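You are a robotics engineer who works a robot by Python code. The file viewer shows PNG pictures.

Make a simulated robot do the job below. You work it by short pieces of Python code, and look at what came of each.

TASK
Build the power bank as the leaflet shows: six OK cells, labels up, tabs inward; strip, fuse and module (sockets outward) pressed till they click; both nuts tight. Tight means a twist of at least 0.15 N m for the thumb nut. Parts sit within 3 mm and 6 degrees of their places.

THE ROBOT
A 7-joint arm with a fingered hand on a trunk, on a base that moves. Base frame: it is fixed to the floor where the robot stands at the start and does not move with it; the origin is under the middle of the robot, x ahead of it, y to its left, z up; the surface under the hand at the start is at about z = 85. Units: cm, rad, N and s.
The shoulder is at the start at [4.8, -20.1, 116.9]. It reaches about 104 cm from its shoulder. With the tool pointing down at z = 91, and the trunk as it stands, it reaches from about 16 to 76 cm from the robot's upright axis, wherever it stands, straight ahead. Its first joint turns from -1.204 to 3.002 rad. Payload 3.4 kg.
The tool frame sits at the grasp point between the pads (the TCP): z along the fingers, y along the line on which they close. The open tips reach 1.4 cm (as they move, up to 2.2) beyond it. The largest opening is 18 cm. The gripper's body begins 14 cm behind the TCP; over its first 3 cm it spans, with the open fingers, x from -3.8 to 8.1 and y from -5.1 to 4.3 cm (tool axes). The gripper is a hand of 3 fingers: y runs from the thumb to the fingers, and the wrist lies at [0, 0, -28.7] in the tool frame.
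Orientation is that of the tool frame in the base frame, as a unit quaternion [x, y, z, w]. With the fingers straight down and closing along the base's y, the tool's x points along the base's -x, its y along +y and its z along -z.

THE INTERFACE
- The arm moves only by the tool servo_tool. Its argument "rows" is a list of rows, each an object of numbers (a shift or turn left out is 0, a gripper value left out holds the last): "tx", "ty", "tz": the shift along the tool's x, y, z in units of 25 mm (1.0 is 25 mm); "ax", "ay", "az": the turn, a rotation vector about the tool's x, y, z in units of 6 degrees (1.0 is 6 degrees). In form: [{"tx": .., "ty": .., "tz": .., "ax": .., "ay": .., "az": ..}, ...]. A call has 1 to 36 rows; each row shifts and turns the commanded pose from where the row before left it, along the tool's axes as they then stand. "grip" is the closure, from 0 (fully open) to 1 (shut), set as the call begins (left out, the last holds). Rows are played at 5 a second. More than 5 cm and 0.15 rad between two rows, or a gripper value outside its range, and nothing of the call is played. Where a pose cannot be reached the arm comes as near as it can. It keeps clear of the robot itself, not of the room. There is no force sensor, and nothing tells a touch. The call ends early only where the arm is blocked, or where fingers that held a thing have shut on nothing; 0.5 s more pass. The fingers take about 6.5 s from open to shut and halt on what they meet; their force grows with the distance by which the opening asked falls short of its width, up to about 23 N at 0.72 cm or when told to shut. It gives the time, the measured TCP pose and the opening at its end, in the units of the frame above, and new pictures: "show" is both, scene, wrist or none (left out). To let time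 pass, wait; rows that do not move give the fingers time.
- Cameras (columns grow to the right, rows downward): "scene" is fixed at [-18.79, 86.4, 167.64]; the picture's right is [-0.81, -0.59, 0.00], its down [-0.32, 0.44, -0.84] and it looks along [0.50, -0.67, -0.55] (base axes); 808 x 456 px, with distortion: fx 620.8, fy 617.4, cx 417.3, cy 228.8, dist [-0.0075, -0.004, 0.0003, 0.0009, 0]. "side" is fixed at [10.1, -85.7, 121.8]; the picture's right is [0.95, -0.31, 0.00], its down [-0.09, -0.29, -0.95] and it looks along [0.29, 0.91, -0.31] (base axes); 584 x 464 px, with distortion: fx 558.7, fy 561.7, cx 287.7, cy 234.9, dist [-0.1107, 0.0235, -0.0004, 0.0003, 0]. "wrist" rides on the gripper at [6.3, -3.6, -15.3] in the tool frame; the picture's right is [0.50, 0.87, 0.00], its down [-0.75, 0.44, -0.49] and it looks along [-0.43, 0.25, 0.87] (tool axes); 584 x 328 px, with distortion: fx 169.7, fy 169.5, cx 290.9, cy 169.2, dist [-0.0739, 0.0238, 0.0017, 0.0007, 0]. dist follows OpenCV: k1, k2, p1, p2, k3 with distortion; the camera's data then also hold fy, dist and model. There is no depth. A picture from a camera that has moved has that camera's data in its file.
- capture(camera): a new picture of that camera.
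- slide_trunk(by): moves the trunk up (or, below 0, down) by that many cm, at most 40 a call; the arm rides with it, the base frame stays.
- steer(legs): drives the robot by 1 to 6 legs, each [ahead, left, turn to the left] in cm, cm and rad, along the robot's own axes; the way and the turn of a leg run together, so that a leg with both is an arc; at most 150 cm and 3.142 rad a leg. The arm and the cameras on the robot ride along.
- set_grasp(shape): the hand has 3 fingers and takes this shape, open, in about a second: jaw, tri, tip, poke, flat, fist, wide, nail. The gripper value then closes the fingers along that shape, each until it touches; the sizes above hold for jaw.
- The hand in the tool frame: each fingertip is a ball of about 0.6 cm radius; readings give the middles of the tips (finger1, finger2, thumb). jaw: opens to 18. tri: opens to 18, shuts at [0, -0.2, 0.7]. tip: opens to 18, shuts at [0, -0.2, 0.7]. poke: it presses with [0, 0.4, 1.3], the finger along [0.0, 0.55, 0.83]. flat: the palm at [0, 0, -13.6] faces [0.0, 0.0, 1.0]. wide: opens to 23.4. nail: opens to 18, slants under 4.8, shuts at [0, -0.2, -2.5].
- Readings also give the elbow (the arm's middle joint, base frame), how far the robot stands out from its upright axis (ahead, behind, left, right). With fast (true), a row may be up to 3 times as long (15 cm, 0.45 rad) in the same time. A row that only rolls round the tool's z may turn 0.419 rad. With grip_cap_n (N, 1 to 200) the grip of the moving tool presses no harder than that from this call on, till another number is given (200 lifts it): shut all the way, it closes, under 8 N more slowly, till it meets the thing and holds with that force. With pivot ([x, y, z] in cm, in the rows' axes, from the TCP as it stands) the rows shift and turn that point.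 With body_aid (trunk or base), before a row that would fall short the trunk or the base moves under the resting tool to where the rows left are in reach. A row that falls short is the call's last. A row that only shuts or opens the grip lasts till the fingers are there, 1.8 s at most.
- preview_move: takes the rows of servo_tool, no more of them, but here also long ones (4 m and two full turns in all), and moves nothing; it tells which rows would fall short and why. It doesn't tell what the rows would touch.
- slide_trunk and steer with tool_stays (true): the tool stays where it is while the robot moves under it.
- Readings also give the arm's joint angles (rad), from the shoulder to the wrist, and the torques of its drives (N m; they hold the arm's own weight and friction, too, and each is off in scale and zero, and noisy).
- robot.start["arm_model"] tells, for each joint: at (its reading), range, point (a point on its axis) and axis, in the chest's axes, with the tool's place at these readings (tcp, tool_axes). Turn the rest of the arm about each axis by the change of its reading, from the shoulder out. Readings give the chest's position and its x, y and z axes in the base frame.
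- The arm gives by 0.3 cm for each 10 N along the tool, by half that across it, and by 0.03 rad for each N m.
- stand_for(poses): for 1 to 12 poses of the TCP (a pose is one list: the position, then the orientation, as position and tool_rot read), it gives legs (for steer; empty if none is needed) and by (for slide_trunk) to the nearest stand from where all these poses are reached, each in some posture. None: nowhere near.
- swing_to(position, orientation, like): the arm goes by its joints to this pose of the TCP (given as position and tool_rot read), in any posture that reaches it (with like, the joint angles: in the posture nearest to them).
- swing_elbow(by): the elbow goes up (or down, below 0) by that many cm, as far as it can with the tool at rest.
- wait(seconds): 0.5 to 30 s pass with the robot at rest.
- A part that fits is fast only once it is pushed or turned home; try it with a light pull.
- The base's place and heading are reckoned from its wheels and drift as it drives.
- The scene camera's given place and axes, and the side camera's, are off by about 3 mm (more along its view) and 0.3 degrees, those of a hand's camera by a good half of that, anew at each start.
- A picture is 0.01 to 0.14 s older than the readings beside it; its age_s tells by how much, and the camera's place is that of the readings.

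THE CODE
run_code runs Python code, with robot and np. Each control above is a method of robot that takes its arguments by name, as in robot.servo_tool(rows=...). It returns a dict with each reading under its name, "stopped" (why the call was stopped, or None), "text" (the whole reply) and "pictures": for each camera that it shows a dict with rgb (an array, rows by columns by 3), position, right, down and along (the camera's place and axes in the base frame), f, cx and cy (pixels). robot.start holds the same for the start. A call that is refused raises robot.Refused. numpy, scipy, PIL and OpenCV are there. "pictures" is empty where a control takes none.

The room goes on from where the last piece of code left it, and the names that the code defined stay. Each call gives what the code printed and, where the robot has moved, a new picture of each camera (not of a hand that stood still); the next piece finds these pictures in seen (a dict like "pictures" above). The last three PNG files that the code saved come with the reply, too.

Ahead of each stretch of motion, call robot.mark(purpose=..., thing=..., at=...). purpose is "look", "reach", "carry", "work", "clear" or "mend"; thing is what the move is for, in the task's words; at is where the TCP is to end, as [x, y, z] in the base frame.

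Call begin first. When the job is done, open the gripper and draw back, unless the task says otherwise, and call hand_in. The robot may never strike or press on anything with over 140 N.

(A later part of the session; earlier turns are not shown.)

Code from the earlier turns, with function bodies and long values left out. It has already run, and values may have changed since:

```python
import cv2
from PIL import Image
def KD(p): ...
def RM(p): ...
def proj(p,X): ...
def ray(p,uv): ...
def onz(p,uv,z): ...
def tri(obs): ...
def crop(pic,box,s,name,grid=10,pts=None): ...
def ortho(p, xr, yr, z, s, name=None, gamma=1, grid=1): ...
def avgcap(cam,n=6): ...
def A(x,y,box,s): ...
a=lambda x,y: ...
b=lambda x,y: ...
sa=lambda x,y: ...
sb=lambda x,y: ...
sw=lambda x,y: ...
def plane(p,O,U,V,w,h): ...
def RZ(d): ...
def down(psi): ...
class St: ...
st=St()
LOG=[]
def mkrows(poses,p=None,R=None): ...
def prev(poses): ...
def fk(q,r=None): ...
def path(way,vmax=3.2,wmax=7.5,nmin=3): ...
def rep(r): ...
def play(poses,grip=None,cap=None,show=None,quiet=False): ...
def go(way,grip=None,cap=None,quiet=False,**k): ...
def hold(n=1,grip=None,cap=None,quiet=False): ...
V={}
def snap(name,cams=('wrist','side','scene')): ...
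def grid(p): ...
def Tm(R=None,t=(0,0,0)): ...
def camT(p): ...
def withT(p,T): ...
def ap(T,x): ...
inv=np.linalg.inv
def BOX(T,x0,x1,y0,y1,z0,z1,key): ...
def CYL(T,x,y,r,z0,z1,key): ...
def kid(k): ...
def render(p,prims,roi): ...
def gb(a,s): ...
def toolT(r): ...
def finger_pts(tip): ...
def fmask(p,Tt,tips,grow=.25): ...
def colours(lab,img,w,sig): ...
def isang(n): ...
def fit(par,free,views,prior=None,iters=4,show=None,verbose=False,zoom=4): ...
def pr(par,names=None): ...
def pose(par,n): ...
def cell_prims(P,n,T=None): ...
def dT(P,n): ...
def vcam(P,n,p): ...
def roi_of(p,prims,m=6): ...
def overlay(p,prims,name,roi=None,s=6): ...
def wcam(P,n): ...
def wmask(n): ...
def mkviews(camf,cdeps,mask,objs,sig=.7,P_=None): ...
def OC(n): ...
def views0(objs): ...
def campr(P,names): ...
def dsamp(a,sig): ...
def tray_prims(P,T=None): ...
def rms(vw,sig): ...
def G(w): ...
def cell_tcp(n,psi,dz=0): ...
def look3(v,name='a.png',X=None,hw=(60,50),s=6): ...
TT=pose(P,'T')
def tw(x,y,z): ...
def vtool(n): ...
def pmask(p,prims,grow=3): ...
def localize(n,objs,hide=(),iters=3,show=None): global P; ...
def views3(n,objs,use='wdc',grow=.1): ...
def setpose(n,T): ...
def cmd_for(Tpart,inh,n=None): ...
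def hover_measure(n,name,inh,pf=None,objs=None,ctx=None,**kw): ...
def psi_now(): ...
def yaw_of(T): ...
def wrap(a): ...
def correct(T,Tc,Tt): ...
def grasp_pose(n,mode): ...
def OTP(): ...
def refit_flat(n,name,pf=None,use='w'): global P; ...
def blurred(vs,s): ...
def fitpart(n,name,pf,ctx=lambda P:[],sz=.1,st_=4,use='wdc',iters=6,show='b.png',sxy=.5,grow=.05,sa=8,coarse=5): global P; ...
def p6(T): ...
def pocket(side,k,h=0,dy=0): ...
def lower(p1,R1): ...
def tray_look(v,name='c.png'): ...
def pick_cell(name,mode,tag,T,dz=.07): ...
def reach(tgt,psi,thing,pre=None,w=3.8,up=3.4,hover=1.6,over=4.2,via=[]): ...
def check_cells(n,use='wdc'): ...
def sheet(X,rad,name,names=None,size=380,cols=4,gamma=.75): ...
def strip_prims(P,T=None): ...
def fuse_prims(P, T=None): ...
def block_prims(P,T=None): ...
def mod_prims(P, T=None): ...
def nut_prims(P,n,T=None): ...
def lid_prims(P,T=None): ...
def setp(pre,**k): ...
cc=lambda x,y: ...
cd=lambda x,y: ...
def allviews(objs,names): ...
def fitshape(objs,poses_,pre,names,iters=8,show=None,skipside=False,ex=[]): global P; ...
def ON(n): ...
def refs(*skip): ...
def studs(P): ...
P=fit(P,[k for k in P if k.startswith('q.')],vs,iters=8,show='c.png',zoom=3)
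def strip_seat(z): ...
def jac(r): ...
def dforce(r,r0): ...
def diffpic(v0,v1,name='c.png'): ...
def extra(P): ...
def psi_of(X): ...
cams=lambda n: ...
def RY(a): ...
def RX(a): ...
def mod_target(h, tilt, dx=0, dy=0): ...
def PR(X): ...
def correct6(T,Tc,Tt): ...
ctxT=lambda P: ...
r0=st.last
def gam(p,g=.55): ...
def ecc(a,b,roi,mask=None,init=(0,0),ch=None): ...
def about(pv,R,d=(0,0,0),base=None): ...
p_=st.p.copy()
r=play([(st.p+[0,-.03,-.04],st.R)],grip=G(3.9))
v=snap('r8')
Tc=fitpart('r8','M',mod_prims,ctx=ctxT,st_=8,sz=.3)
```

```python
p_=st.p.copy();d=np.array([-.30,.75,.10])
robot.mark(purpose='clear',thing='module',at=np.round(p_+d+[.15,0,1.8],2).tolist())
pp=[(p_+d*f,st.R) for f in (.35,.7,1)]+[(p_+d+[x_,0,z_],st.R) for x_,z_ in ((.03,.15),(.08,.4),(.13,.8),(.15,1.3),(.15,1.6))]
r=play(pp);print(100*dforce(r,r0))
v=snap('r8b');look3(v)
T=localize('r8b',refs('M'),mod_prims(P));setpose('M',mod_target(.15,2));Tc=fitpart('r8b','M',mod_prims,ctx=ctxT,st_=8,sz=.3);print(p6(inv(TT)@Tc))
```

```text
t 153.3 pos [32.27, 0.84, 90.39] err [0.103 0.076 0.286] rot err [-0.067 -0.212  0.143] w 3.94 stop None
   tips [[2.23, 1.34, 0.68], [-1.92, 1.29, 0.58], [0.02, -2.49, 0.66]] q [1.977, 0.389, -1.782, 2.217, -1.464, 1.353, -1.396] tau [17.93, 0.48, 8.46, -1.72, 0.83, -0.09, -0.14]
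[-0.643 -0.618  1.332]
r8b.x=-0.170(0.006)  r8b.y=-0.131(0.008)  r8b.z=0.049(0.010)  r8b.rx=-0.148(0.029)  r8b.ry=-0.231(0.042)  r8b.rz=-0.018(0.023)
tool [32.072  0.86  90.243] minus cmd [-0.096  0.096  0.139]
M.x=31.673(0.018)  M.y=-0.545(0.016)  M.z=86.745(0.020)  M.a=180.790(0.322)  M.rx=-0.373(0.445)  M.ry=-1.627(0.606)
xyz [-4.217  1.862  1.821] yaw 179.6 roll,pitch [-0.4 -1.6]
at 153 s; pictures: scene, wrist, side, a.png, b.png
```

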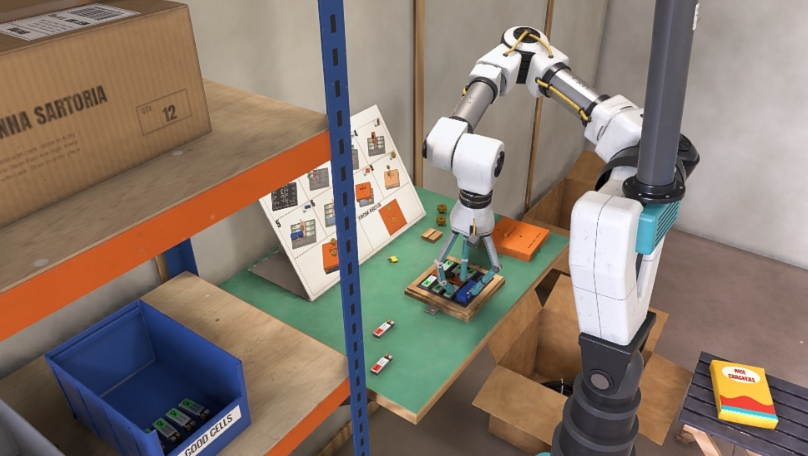

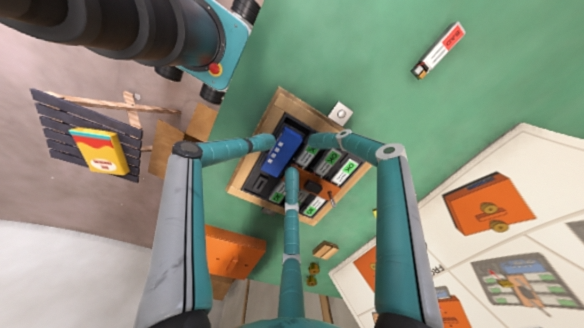

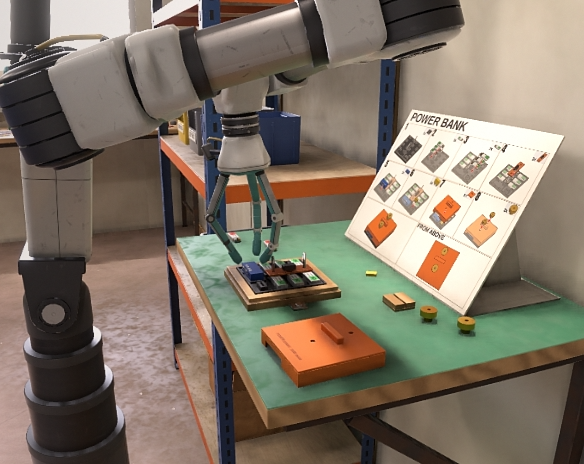

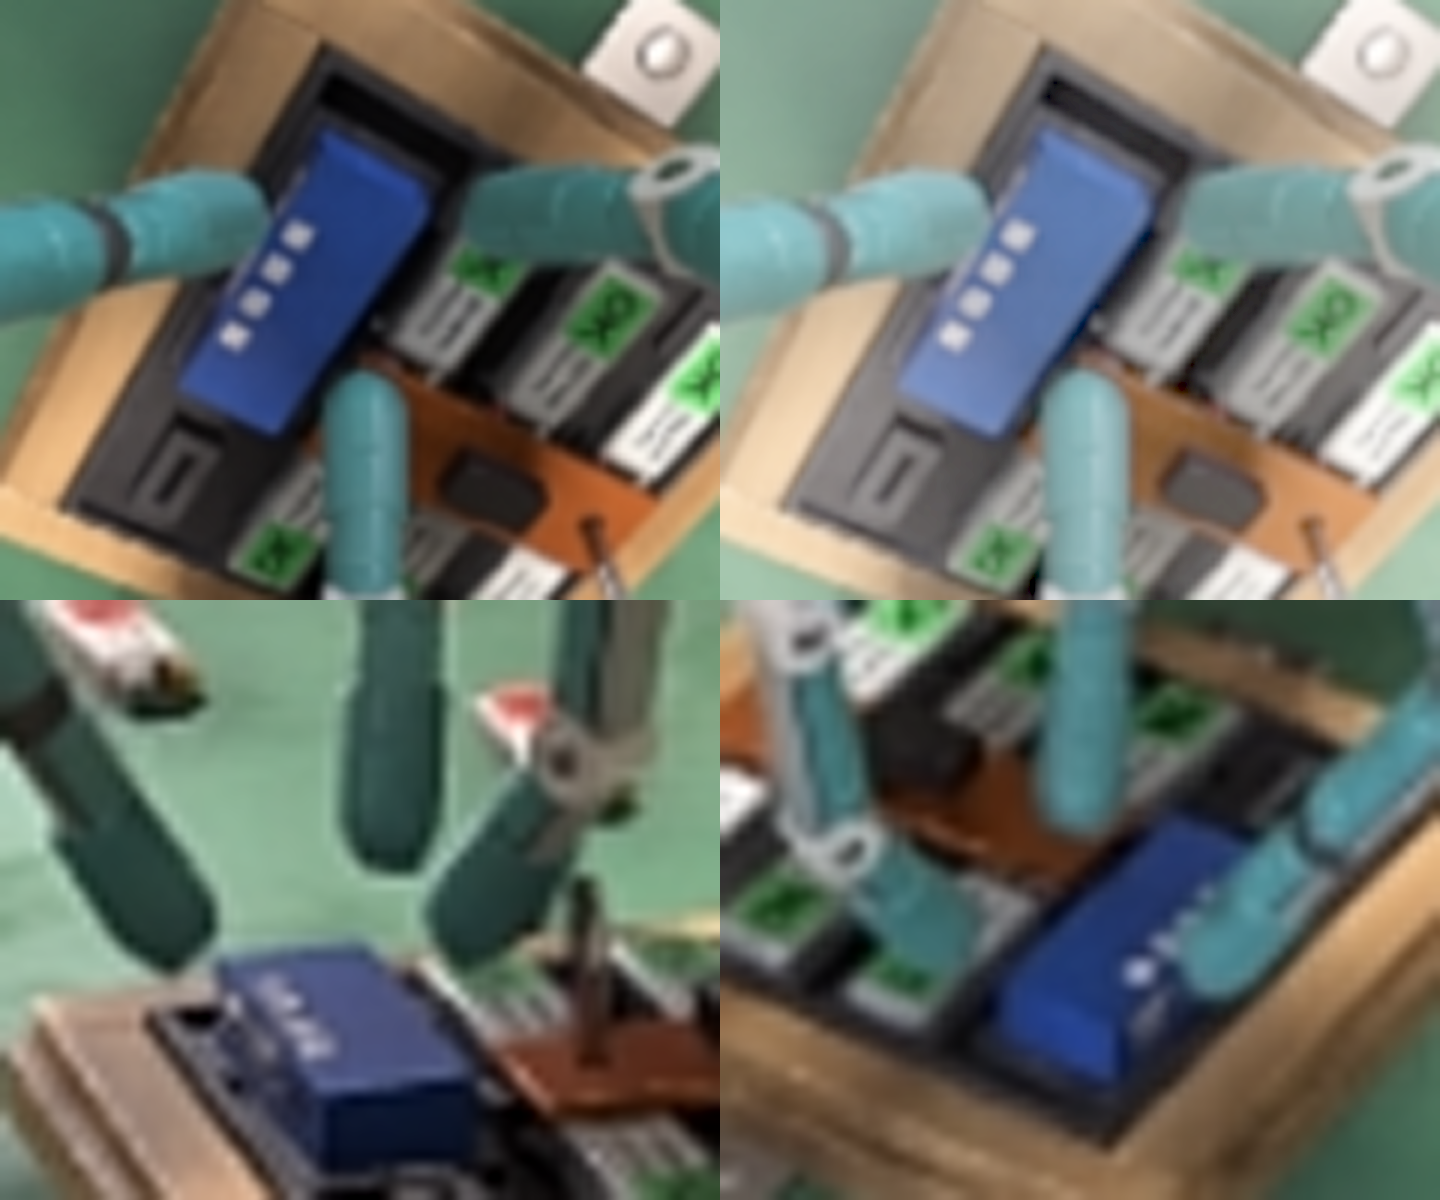

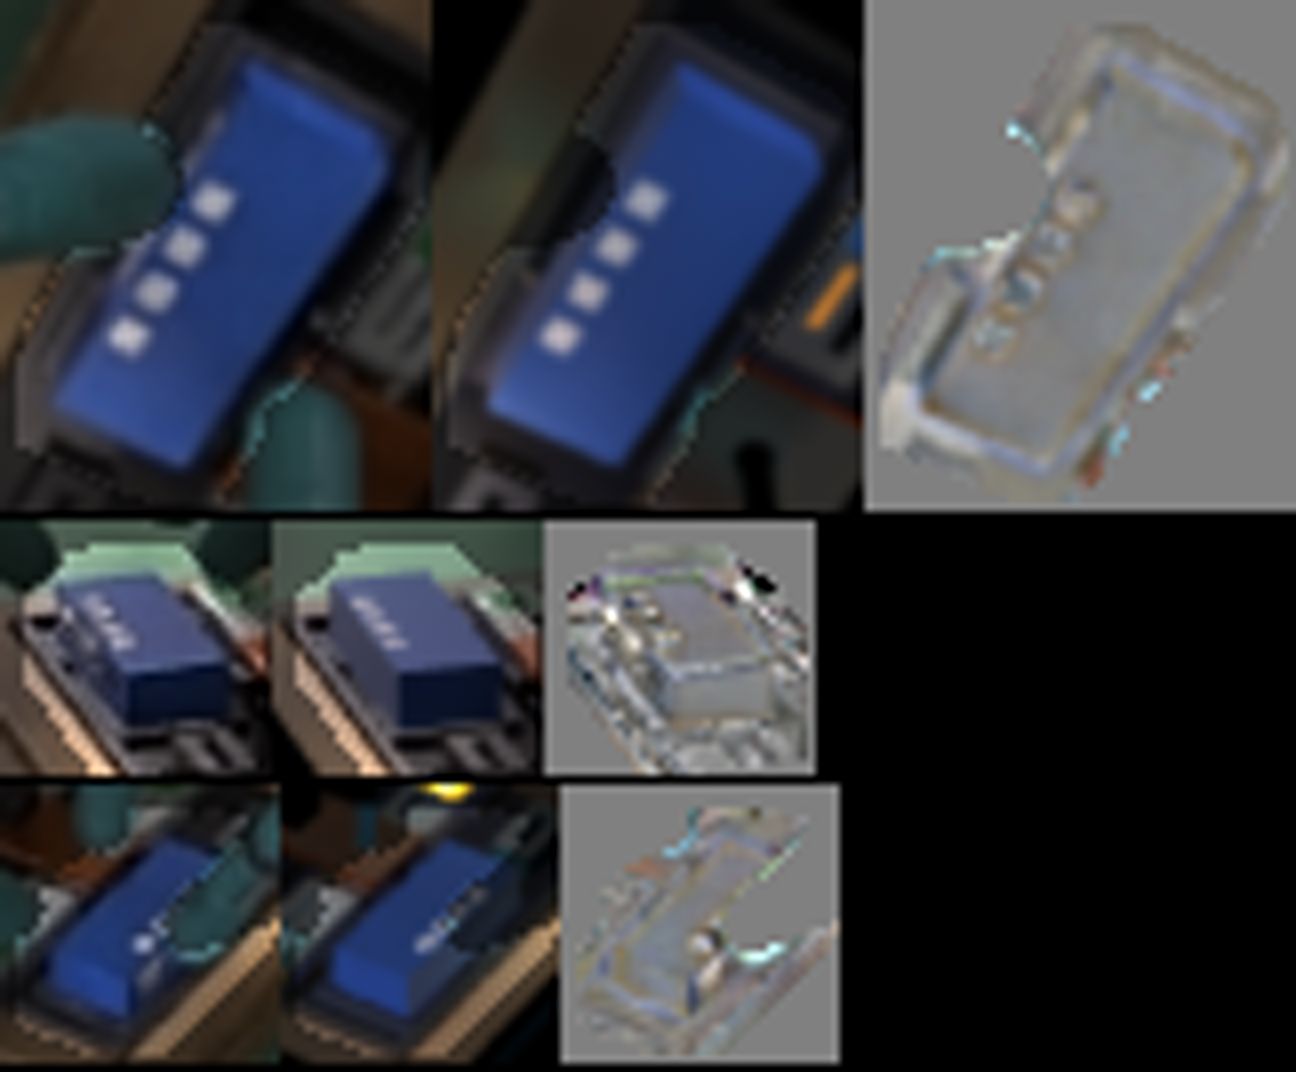

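```python
off=np.array([-.08,.08,.13]);R1=down(271.2)
top=ap(TT,[-4.21,1.85,1.82+1.42]);c0=top+[0,0,1.35]-off
robot.mark(purpose='work',thing='module',at=np.round(top+[0,0,1.15],2).tolist())
pp=path([(c0+[0,0,.6],R1)],nmin=5,vmax=1)
r0=play(pp,grip=1,cap=15)
print(r0['fingertips'])
v=snap('c8');look3(v)
```

```text
t 155.0 pos [31.7, -0.61, 90.29] err [-0.06   0.027  0.305] rot err [-0.078 -0.244  0.097] w 0.0 stop None
   tips [[0.55, 0.32, 0.72], [-0.69, 0.41, 0.9], [-0.02, -0.51, 0.75]] q [1.958, 0.454, -1.796, 2.211, -1.417, 1.346, -1.456] tau [17.55, 0.44, 8.57, -2.06, 0.87, -0.14, 0.01]
[[0.55, 0.32, 0.72], [-0.69, 0.41, 0.9], [-0.02, -0.51, 0.75]]
at 155 s; pictures: scene, wrist, side, a.png
```

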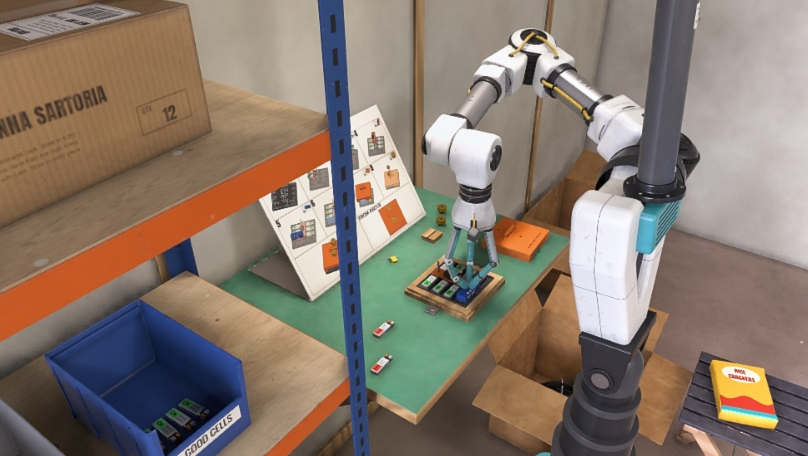

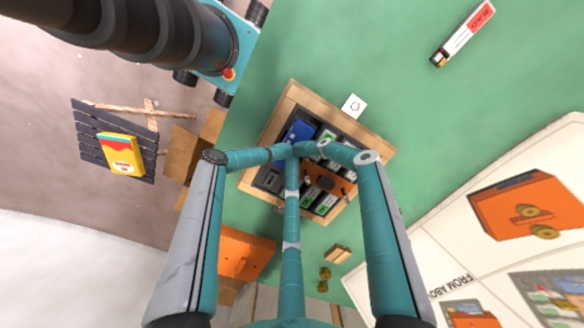

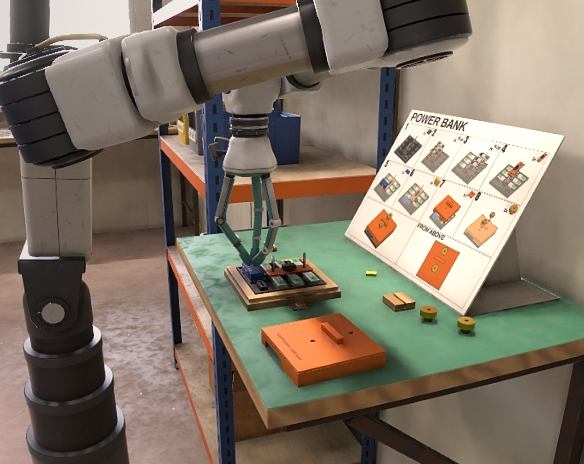

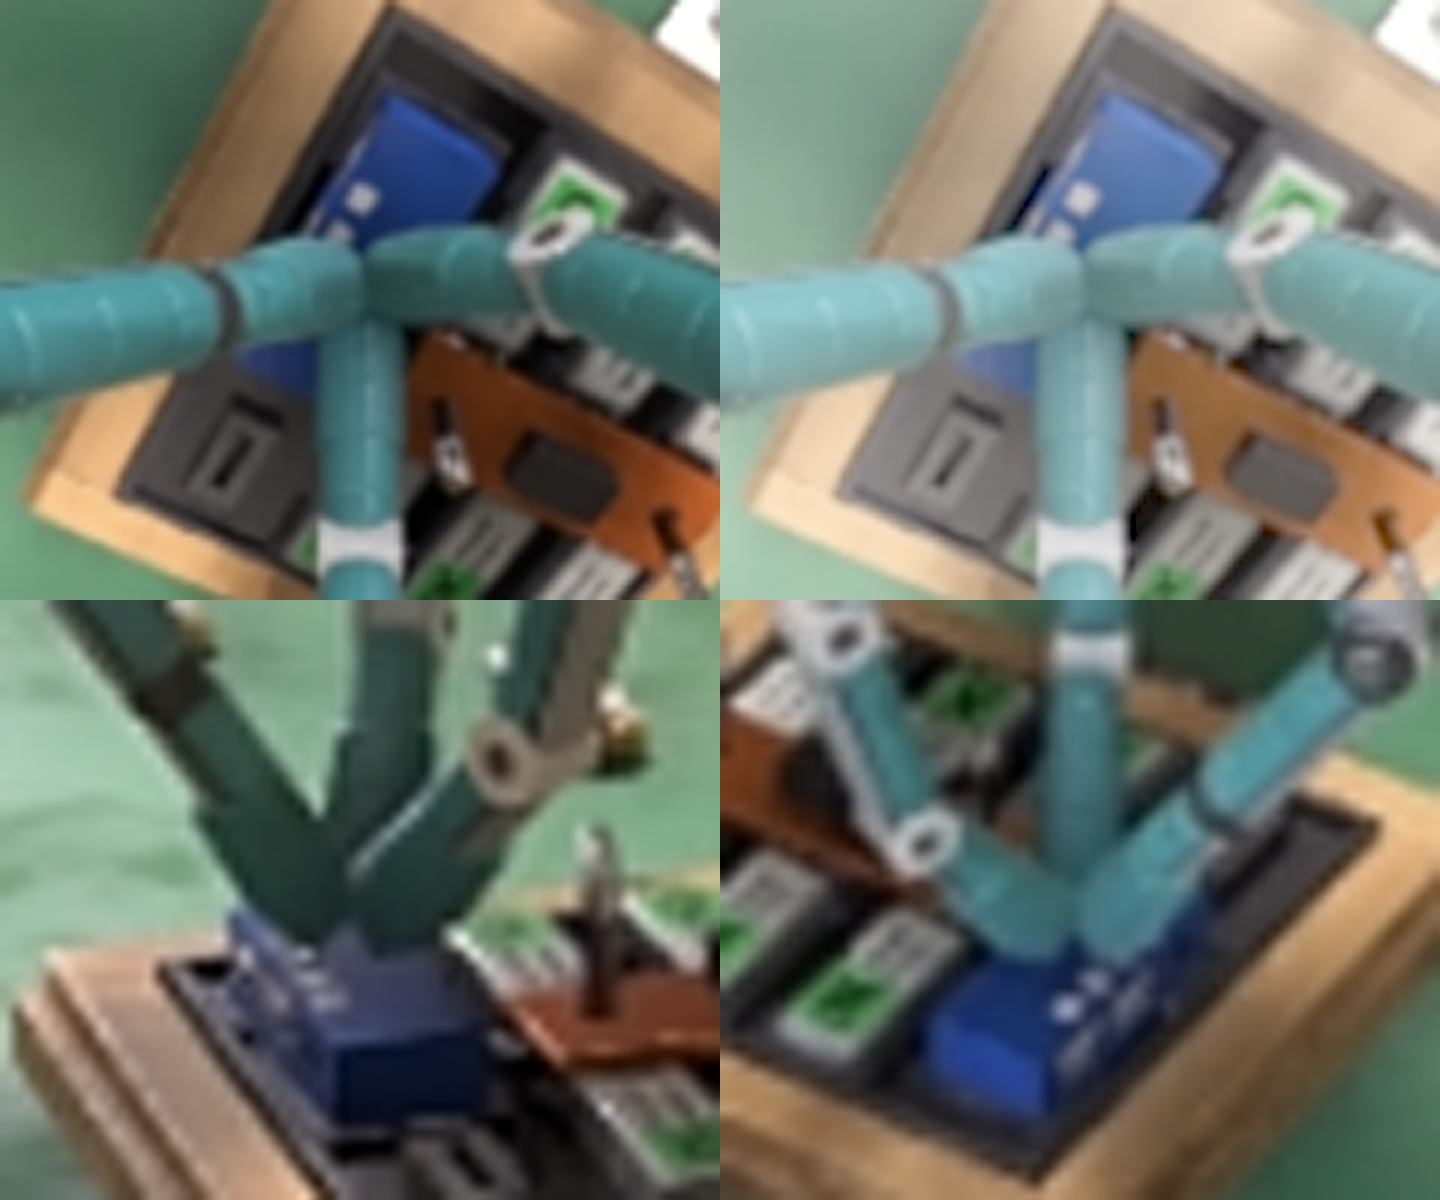

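```python
r=play([(c0+[0,0,z_],R1) for z_ in (.25,-.1,-.45,-.8,-1.05,-1.15)]);print(100*dforce(r,r0))
v=snap('pr8');look3(v);diffpic(V['c8'],v)
print(' side near end',ecc(V['c8']['side']['rgb'],v['side']['rgb'],(248,272,262,277),init=(0,.5)))
T=localize('pr8',refs('M'),mod_prims(P));Tc=fitpart('pr8','M',mod_prims,ctx=ctxT,st_=8,sz=.3,show=None);print(p6(inv(TT)@Tc))
```

```text
t 156.4 pos [31.73, -0.54, 89.39] err [-0.03   0.097  1.155] rot err [-0.077 -0.406  0.259] w 0.02 stop None
   tips [[0.4, 0.35, 0.59], [-0.5, 0.32, 0.57], [0.01, -0.29, 0.59]] q [1.941, 0.45, -1.806, 2.208, -1.442, 1.34, -1.449] tau [10.78, -0.81, 1.53, -0.53, -0.83, -0.8, -0.17]
[ -0.271   2.006 -26.654]
 side near end (array([-0.19,  0.95]), 0.837)
pr8.x=-0.103(0.006)  pr8.y=-0.084(0.007)  pr8.z=-0.019(0.012)  pr8.rx=-0.218(0.027)  pr8.ry=0.004(0.046)  pr8.rz=0.115(0.021)
tool [31.631 -0.566 89.371] minus cmd [-0.129  0.071  1.136]
M.x=31.712(0.034)  M.y=-0.535(0.037)  M.z=86.678(0.053)  M.a=181.410(0.734)  M.rx=-0.880(1.229)  M.ry=-0.586(1.504)
xyz [-4.178  1.871  1.754] yaw -179.8 roll,pitch [-0.9 -0.6]
at 156 s; pictures: scene, wrist, side, a.png, c.png
```

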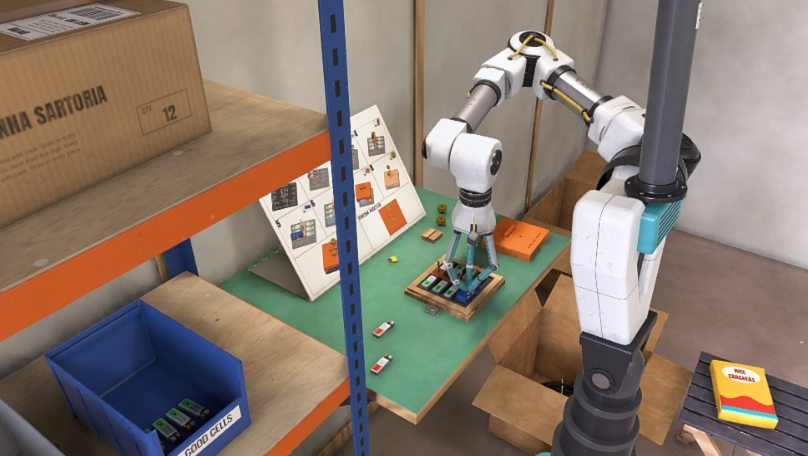

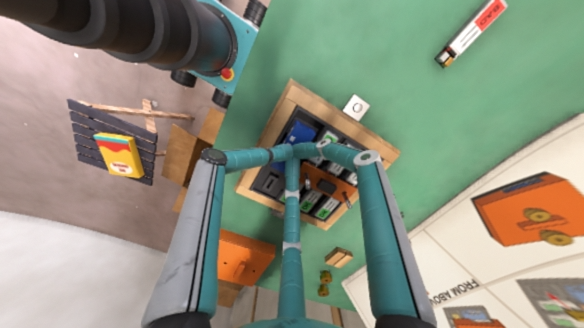

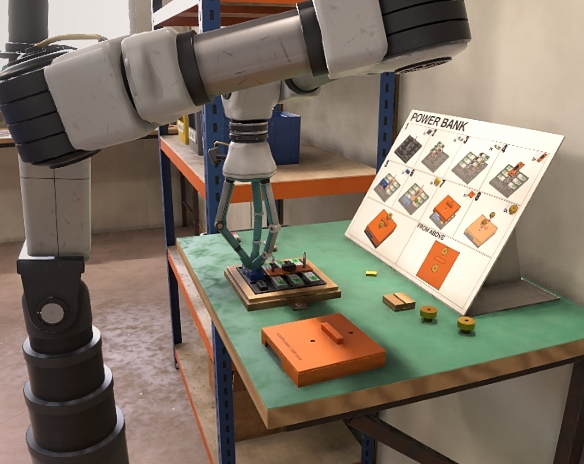

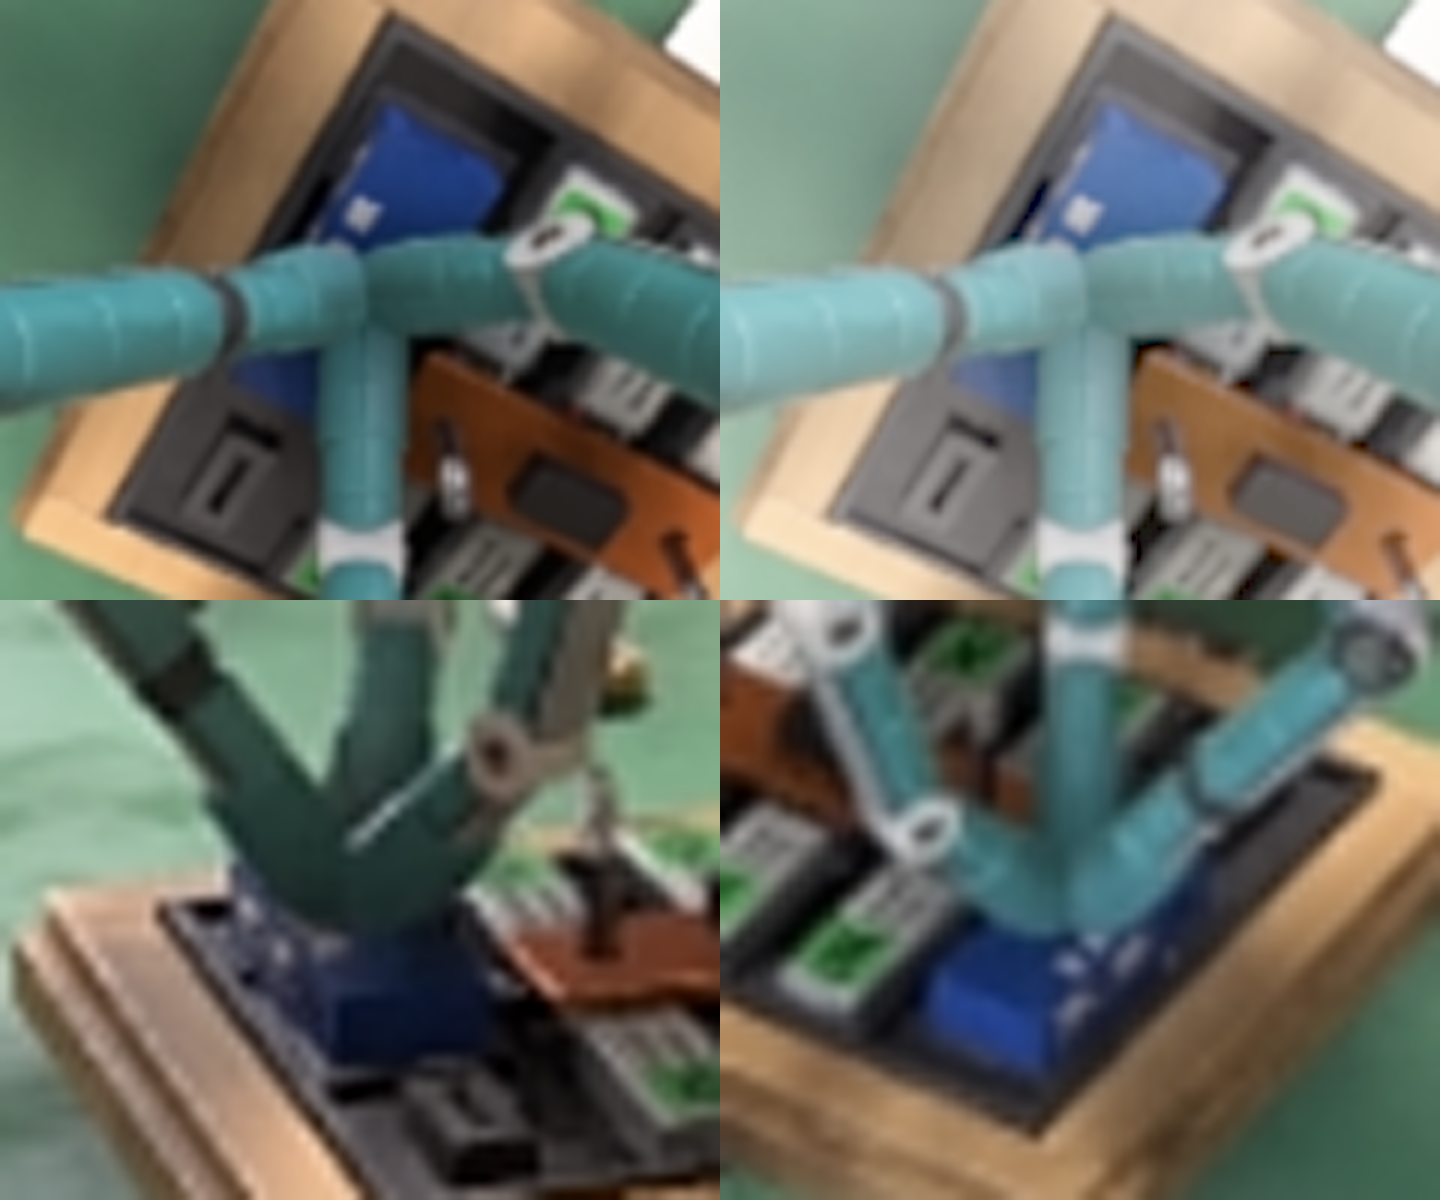

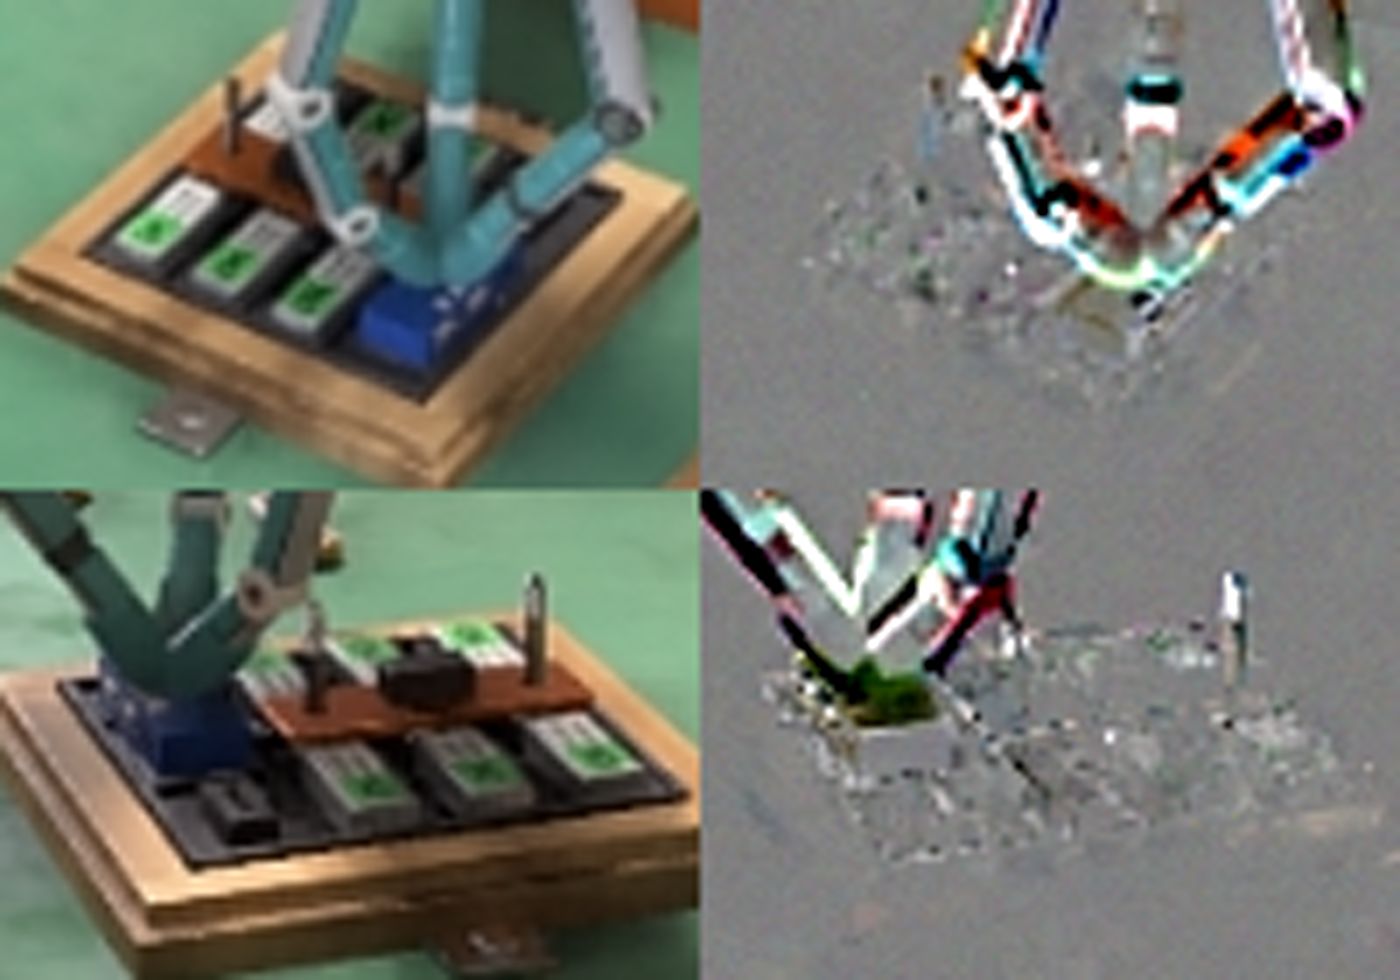

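```python
v['side']=avgcap('side',10);v['scene']=avgcap('scene',10)
for n0 in ('r8b','c8'):
  for roi in [(464,295,471,302),(471,290,477,296),(455,293,466,303),(455,292,460,298)]:
    print(n0,roi,[ecc(V[n0]['scene']['rgb'],v['scene']['rgb'],roi,ch=c) for c in (0,2)])
o=[]
for n in ('r8b','c8','pr8'):
    o.append(np.vstack([crop(gam(V[n]['side'],.6),(238,260,268,286),20,'a.png',grid=5),crop(gam(V[n]['scene'],.6),(452,280,482,306),20,'a.png',grid=5),ortho(wcam(P,n),(29.7,33.7),(-.7,3.3),P['W.z']+2.02,150,gamma=.6,grid=1)]))
Image.fromarray(np.hstack(o)).save('a.png')
```

```text
r8b (464, 295, 471, 302) [(array([-0.29,  0.47]), 0.913), (array([-0.13,  0.37]), 0.965)]
r8b (471, 290, 477, 296) [None, (array([-2.34, -0.94]), 0.725)]
r8b (455, 293, 466, 303) [(array([ 0.37, -0.45]), 0.515), (array([-0.15,  0.35]), 0.976)]
r8b (455, 292, 460, 298) [(array([-0.34,  0.15]), 0.806), (array([-0.4 ,  0.74]), 0.984)]
c8 (464, 295, 471, 302) [(array([-0.3 ,  0.42]), 0.943), (array([-0.15,  0.26]), 0.966)]
c8 (471, 290, 477, 296) [(array([-0.02,  0.15]), 0.939), (array([0.02, 0.09]), 0.935)]
c8 (455, 293, 466, 303) [(array([-0.03,  0.04]), 0.951), (array([-0.02,  0.24]), 0.994)]
c8 (455, 292, 460, 298) [(array([0.01, 0.45]), 0.94), (array([-0.05,  0.51]), 0.994)]
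at 156 s; pictures: a.png
```

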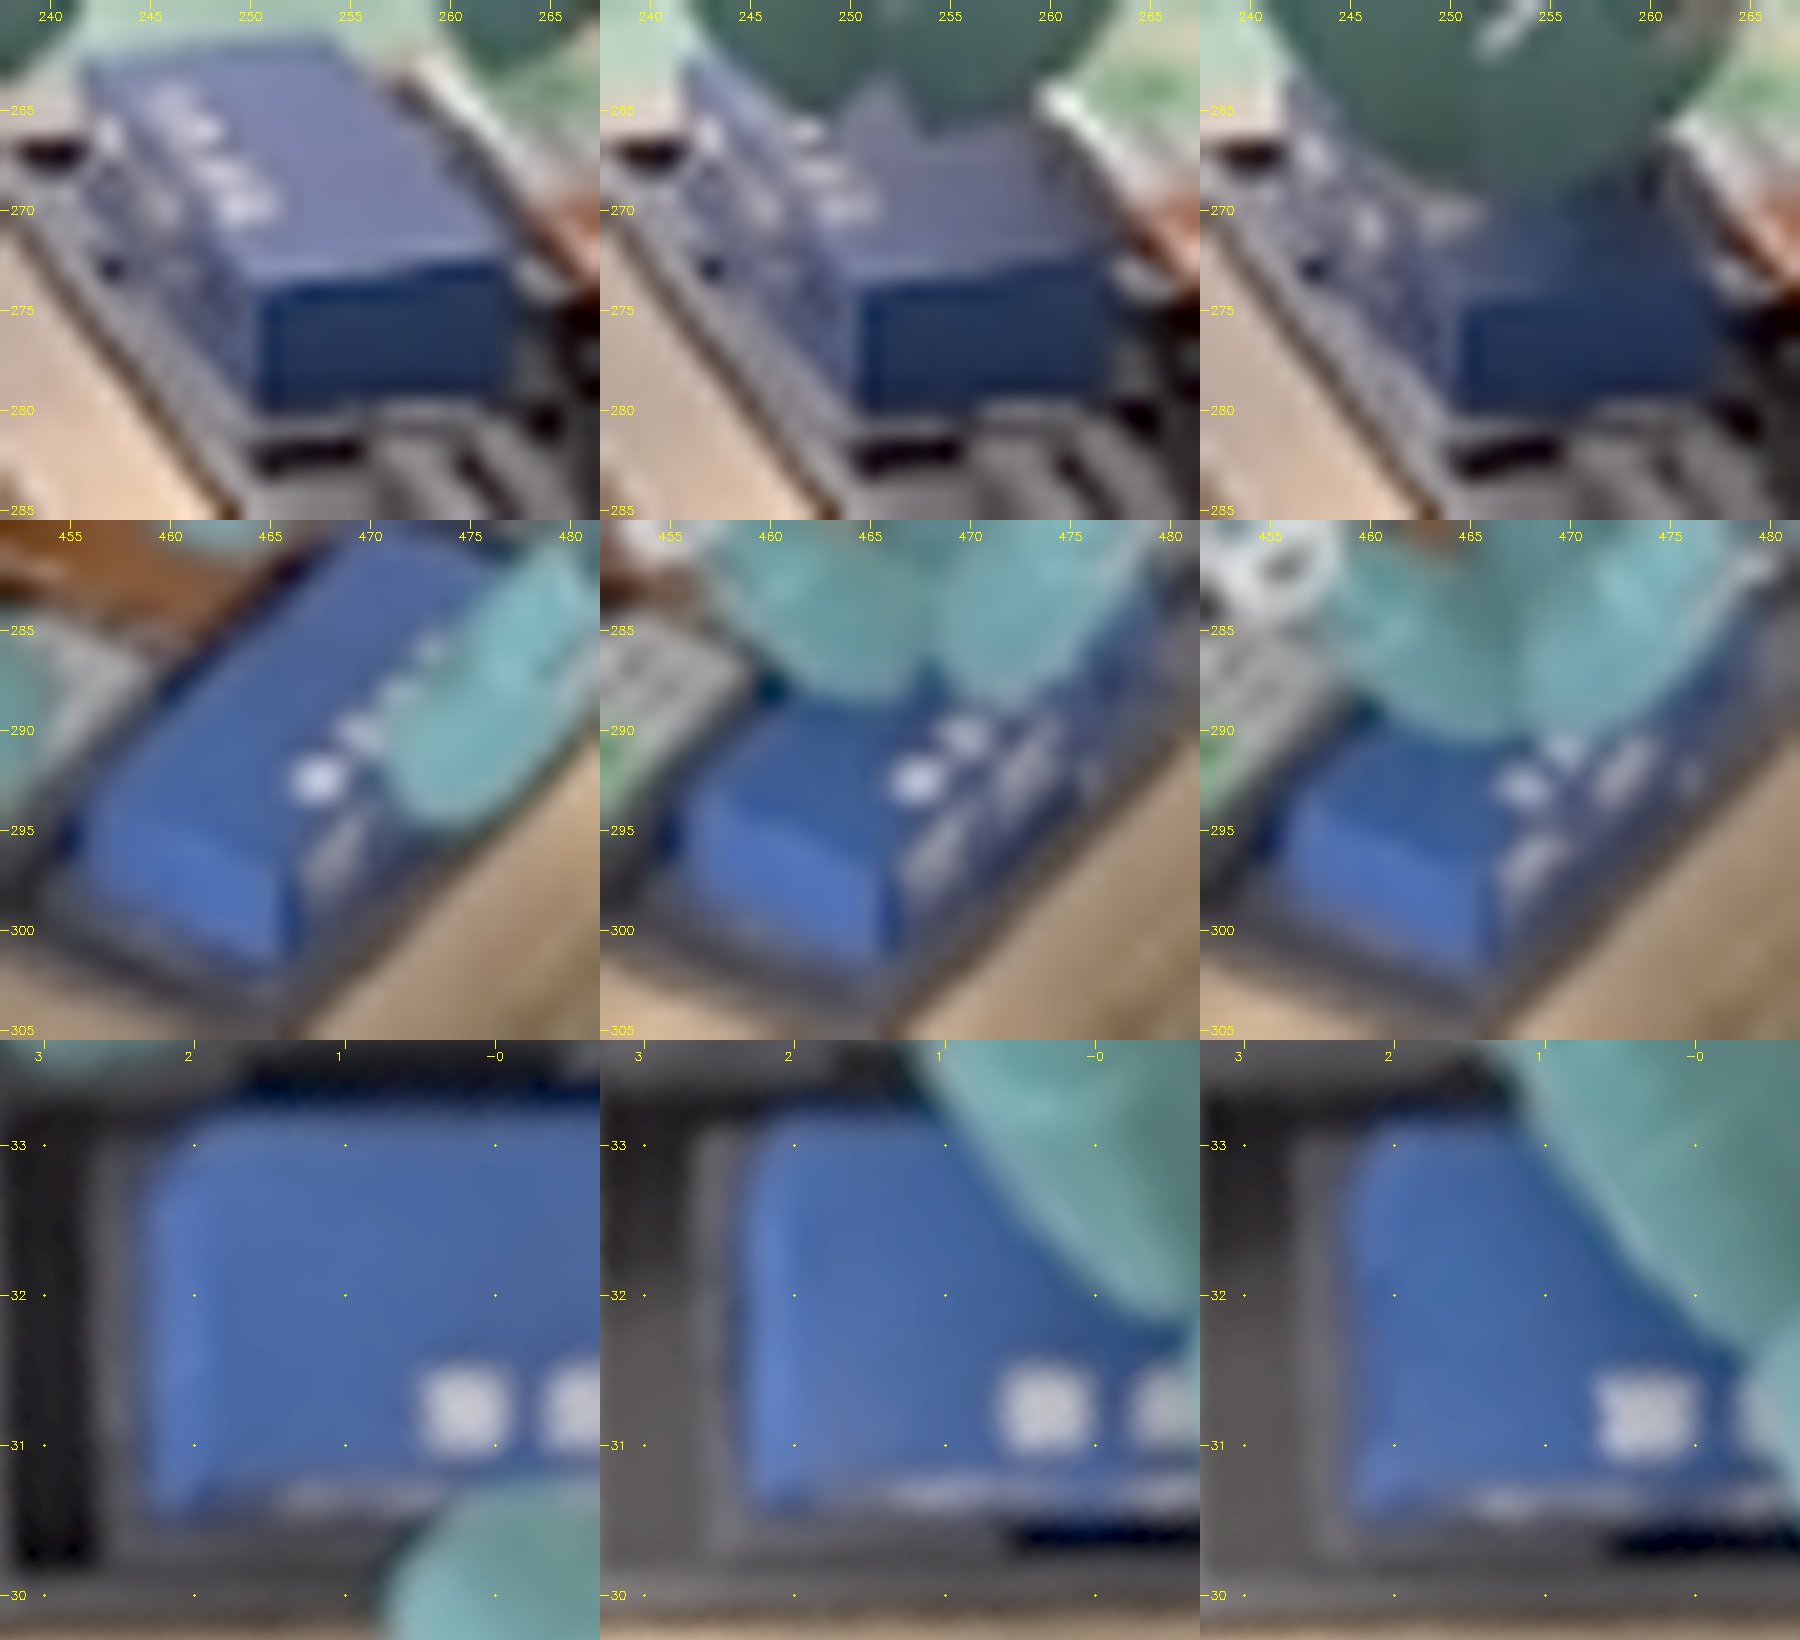

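```python
def tipviews(n,hw=2.2,S=300,r=.65):
    T_=vtool(n);o=[]
    for p_ in cams(n)[:2]:
        for t in V[n]['r']['fingertips']:
            X=ap(T_,t);u=proj(p_,X);dd=np.dot(X-p_['position'],p_['along']);k=S/(2*hw)/(p_['f']/dd)
            M=np.array([[k,0,S/2-k*u[0]],[0,k,S/2-k*u[1]]]);im=cv2.warpAffine(gam(p_,.7)['rgb'],M,(S,S),flags=cv2.INTER_CUBIC)
            for an in range(0,360,20): cv2.circle(im,(int(S/2+r*S/2/hw*np.cos(np.radians(an))),int(S/2+r*S/2/hw*np.sin(np.radians(an)))),1,(255,0,0),-1)
            o.append(im)
    return np.hstack(o)
Image.fromarray(np.vstack([tipviews(n) for n in ('a8','g8','r8b','c8','pr8')])).save('a.png')
Image.fromarray(np.vstack([tipviews(n) for n in ('a7','r7','a6','a4','a2')])).save('b.png')
last=None
for l in LOG:
    s=(l[3]['grip_width'],l[3]['fingertips'])
    if l[2] is not None: print(l[3]['time_s'],round(18*(1-l[2]),2),s)
```

```text
3.6 5.04 (4.85, [[2.74, 1.5, 0.77], [-2.62, 1.51, 0.83], [0.01, -3.09, 0.76]])
5.7 4.68 (4.66, [[2.66, 1.49, 0.8], [-2.58, 1.46, 0.83], [0.05, -2.94, 0.73]])
7.3 3.7 (3.75, [[2.06, 1.17, 0.75], [-2.08, 1.16, 0.79], [-0.02, -2.49, 0.6]])
9.3 0 (2.2, [[0.91, 0.69, 0.55], [-0.74, 0.69, 0.51], [0.03, -1.76, 0.63]])
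16.7 3.1 (2.71, [[1.04, 0.85, 0.51], [-0.92, 0.92, 0.44], [0.01, -1.99, 0.7]])
19.7 3.1 (3.23, [[1.95, 1.1, 0.66], [-1.91, 1.11, 0.7], [0.0, -2.15, 0.71]])
22.7 0 (1.54, [[1.28, 0.55, 0.71], [-1.28, 0.7, 0.69], [-0.02, -1.21, 0.68]])
30.7 2.35 (2.32, [[1.34, 0.88, 0.73], [-1.37, 0.98, 0.62], [0.06, -1.44, 0.62]])
32.0 3.0 (3.07, [[1.85, 1.06, 0.71], [-1.79, 1.19, 0.66], [-0.03, -2.17, 0.74]])
38.8 3.8 (3.7, [[2.19, 1.28, 0.78], [-2.21, 1.28, 0.7], [0.05, -2.5, 0.62]])
42.4 0 (1.87, [[0.78, 0.61, 0.64], [-0.6, 0.58, 0.6], [0.0, -1.95, 0.74]])
49.8 3.1 (3.08, [[1.44, 0.67, 0.52], [-1.73, 0.78, 0.65], [0.04, -1.79, 0.68]])
53.8 3.8 (3.93, [[2.21, 1.28, 0.71], [-2.24, 1.32, 0.76], [0.01, -2.53, 0.73]])
56.9 0 (2.02, [[0.72, 0.59, 0.66], [-0.78, 0.55, 0.57], [0.03, -1.91, 0.71]])
64.6 3.2 (3.05, [[1.89, 1.07, 0.68], [-1.58, 0.98, 0.61], [0.01, -2.25, 0.62]])
70.4 3.1 (3.1, [[1.89, 1.07, 0.68], [-1.86, 1.12, 0.67], [0.01, -2.25, 0.62]])
73.4 0 (1.63, [[1.12, 0.64, 0.7], [-1.24, 0.61, 0.62], [-0.03, -1.07, 0.61]])
81.8 2.75 (2.93, [[1.58, 1.0, 0.56], [-1.7, 1.06, 0.73], [0.0, -2.01, 0.73]])
90.8 3.8 (3.84, [[2.19, 1.29, 0.67], [-2.24, 1.25, 0.71], [-0.03, -2.52, 0.68]])
94.4 0 (1.98, [[0.78, 0.87, 0.58], [-1.22, 0.82, 0.61], [0.0, -1.67, 0.7]])
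103.7 3.1 (2.95, [[1.29, 0.83, 0.64], [-1.6, 1.05, 0.64], [0.0, -2.07, 0.67]])
108.6 2.9 (3.01, [[1.86, 1.01, 0.67], [-1.81, 0.93, 0.69], [0.0, -2.07, 0.67]])
112.1 0 (1.58, [[0.51, 0.54, 0.62], [-0.77, 0.57, 0.39], [0.08, -1.39, 0.55]])
113.3 0 (1.63, [[0.46, 0.67, 0.57], [-0.79, 0.67, 0.56], [0.08, -1.39, 0.55]])
113.9 0 (1.51, [[0.46, 0.67, 0.57], [-0.6, 0.63, 0.53], [0.08, -1.39, 0.55]])
127.6 2.9 (2.36, [[0.68, 0.84, 0.67], [-0.96, 0.75, 0.52], [0.06, -1.8, 0.57]])
128.5 2.9 (3.1, [[1.87, 1.16, 0.72], [-1.69, 0.94, 0.68], [0.07, -2.07, 0.75]])
134.3 4.5 (4.5, [[2.46, 1.39, 0.87], [-2.47, 1.39, 0.66], [-0.05, -2.89, 0.67]])
137.6 0 (2.64, [[0.66, 0.76, 0.47], [-0.81, 0.84, 0.53], [-0.01, -2.12, 0.75]])
149.7 3.3 (2.88, [[0.94, 1.06, 0.52], [-1.03, 0.9, 0.53], [-0.01, -2.22, 0.68]])
151.0 3.9 (3.95, [[2.23, 1.34, 0.68], [-1.83, 1.04, 0.48], [0.02, -2.49, 0.66]])
155.0 0 (0.0, [[0.55, 0.32, 0.72], [-0.69, 0.41, 0.9], [-0.02, -0.51, 0.75]])
at 156 s; pictures: a.png, b.png
```

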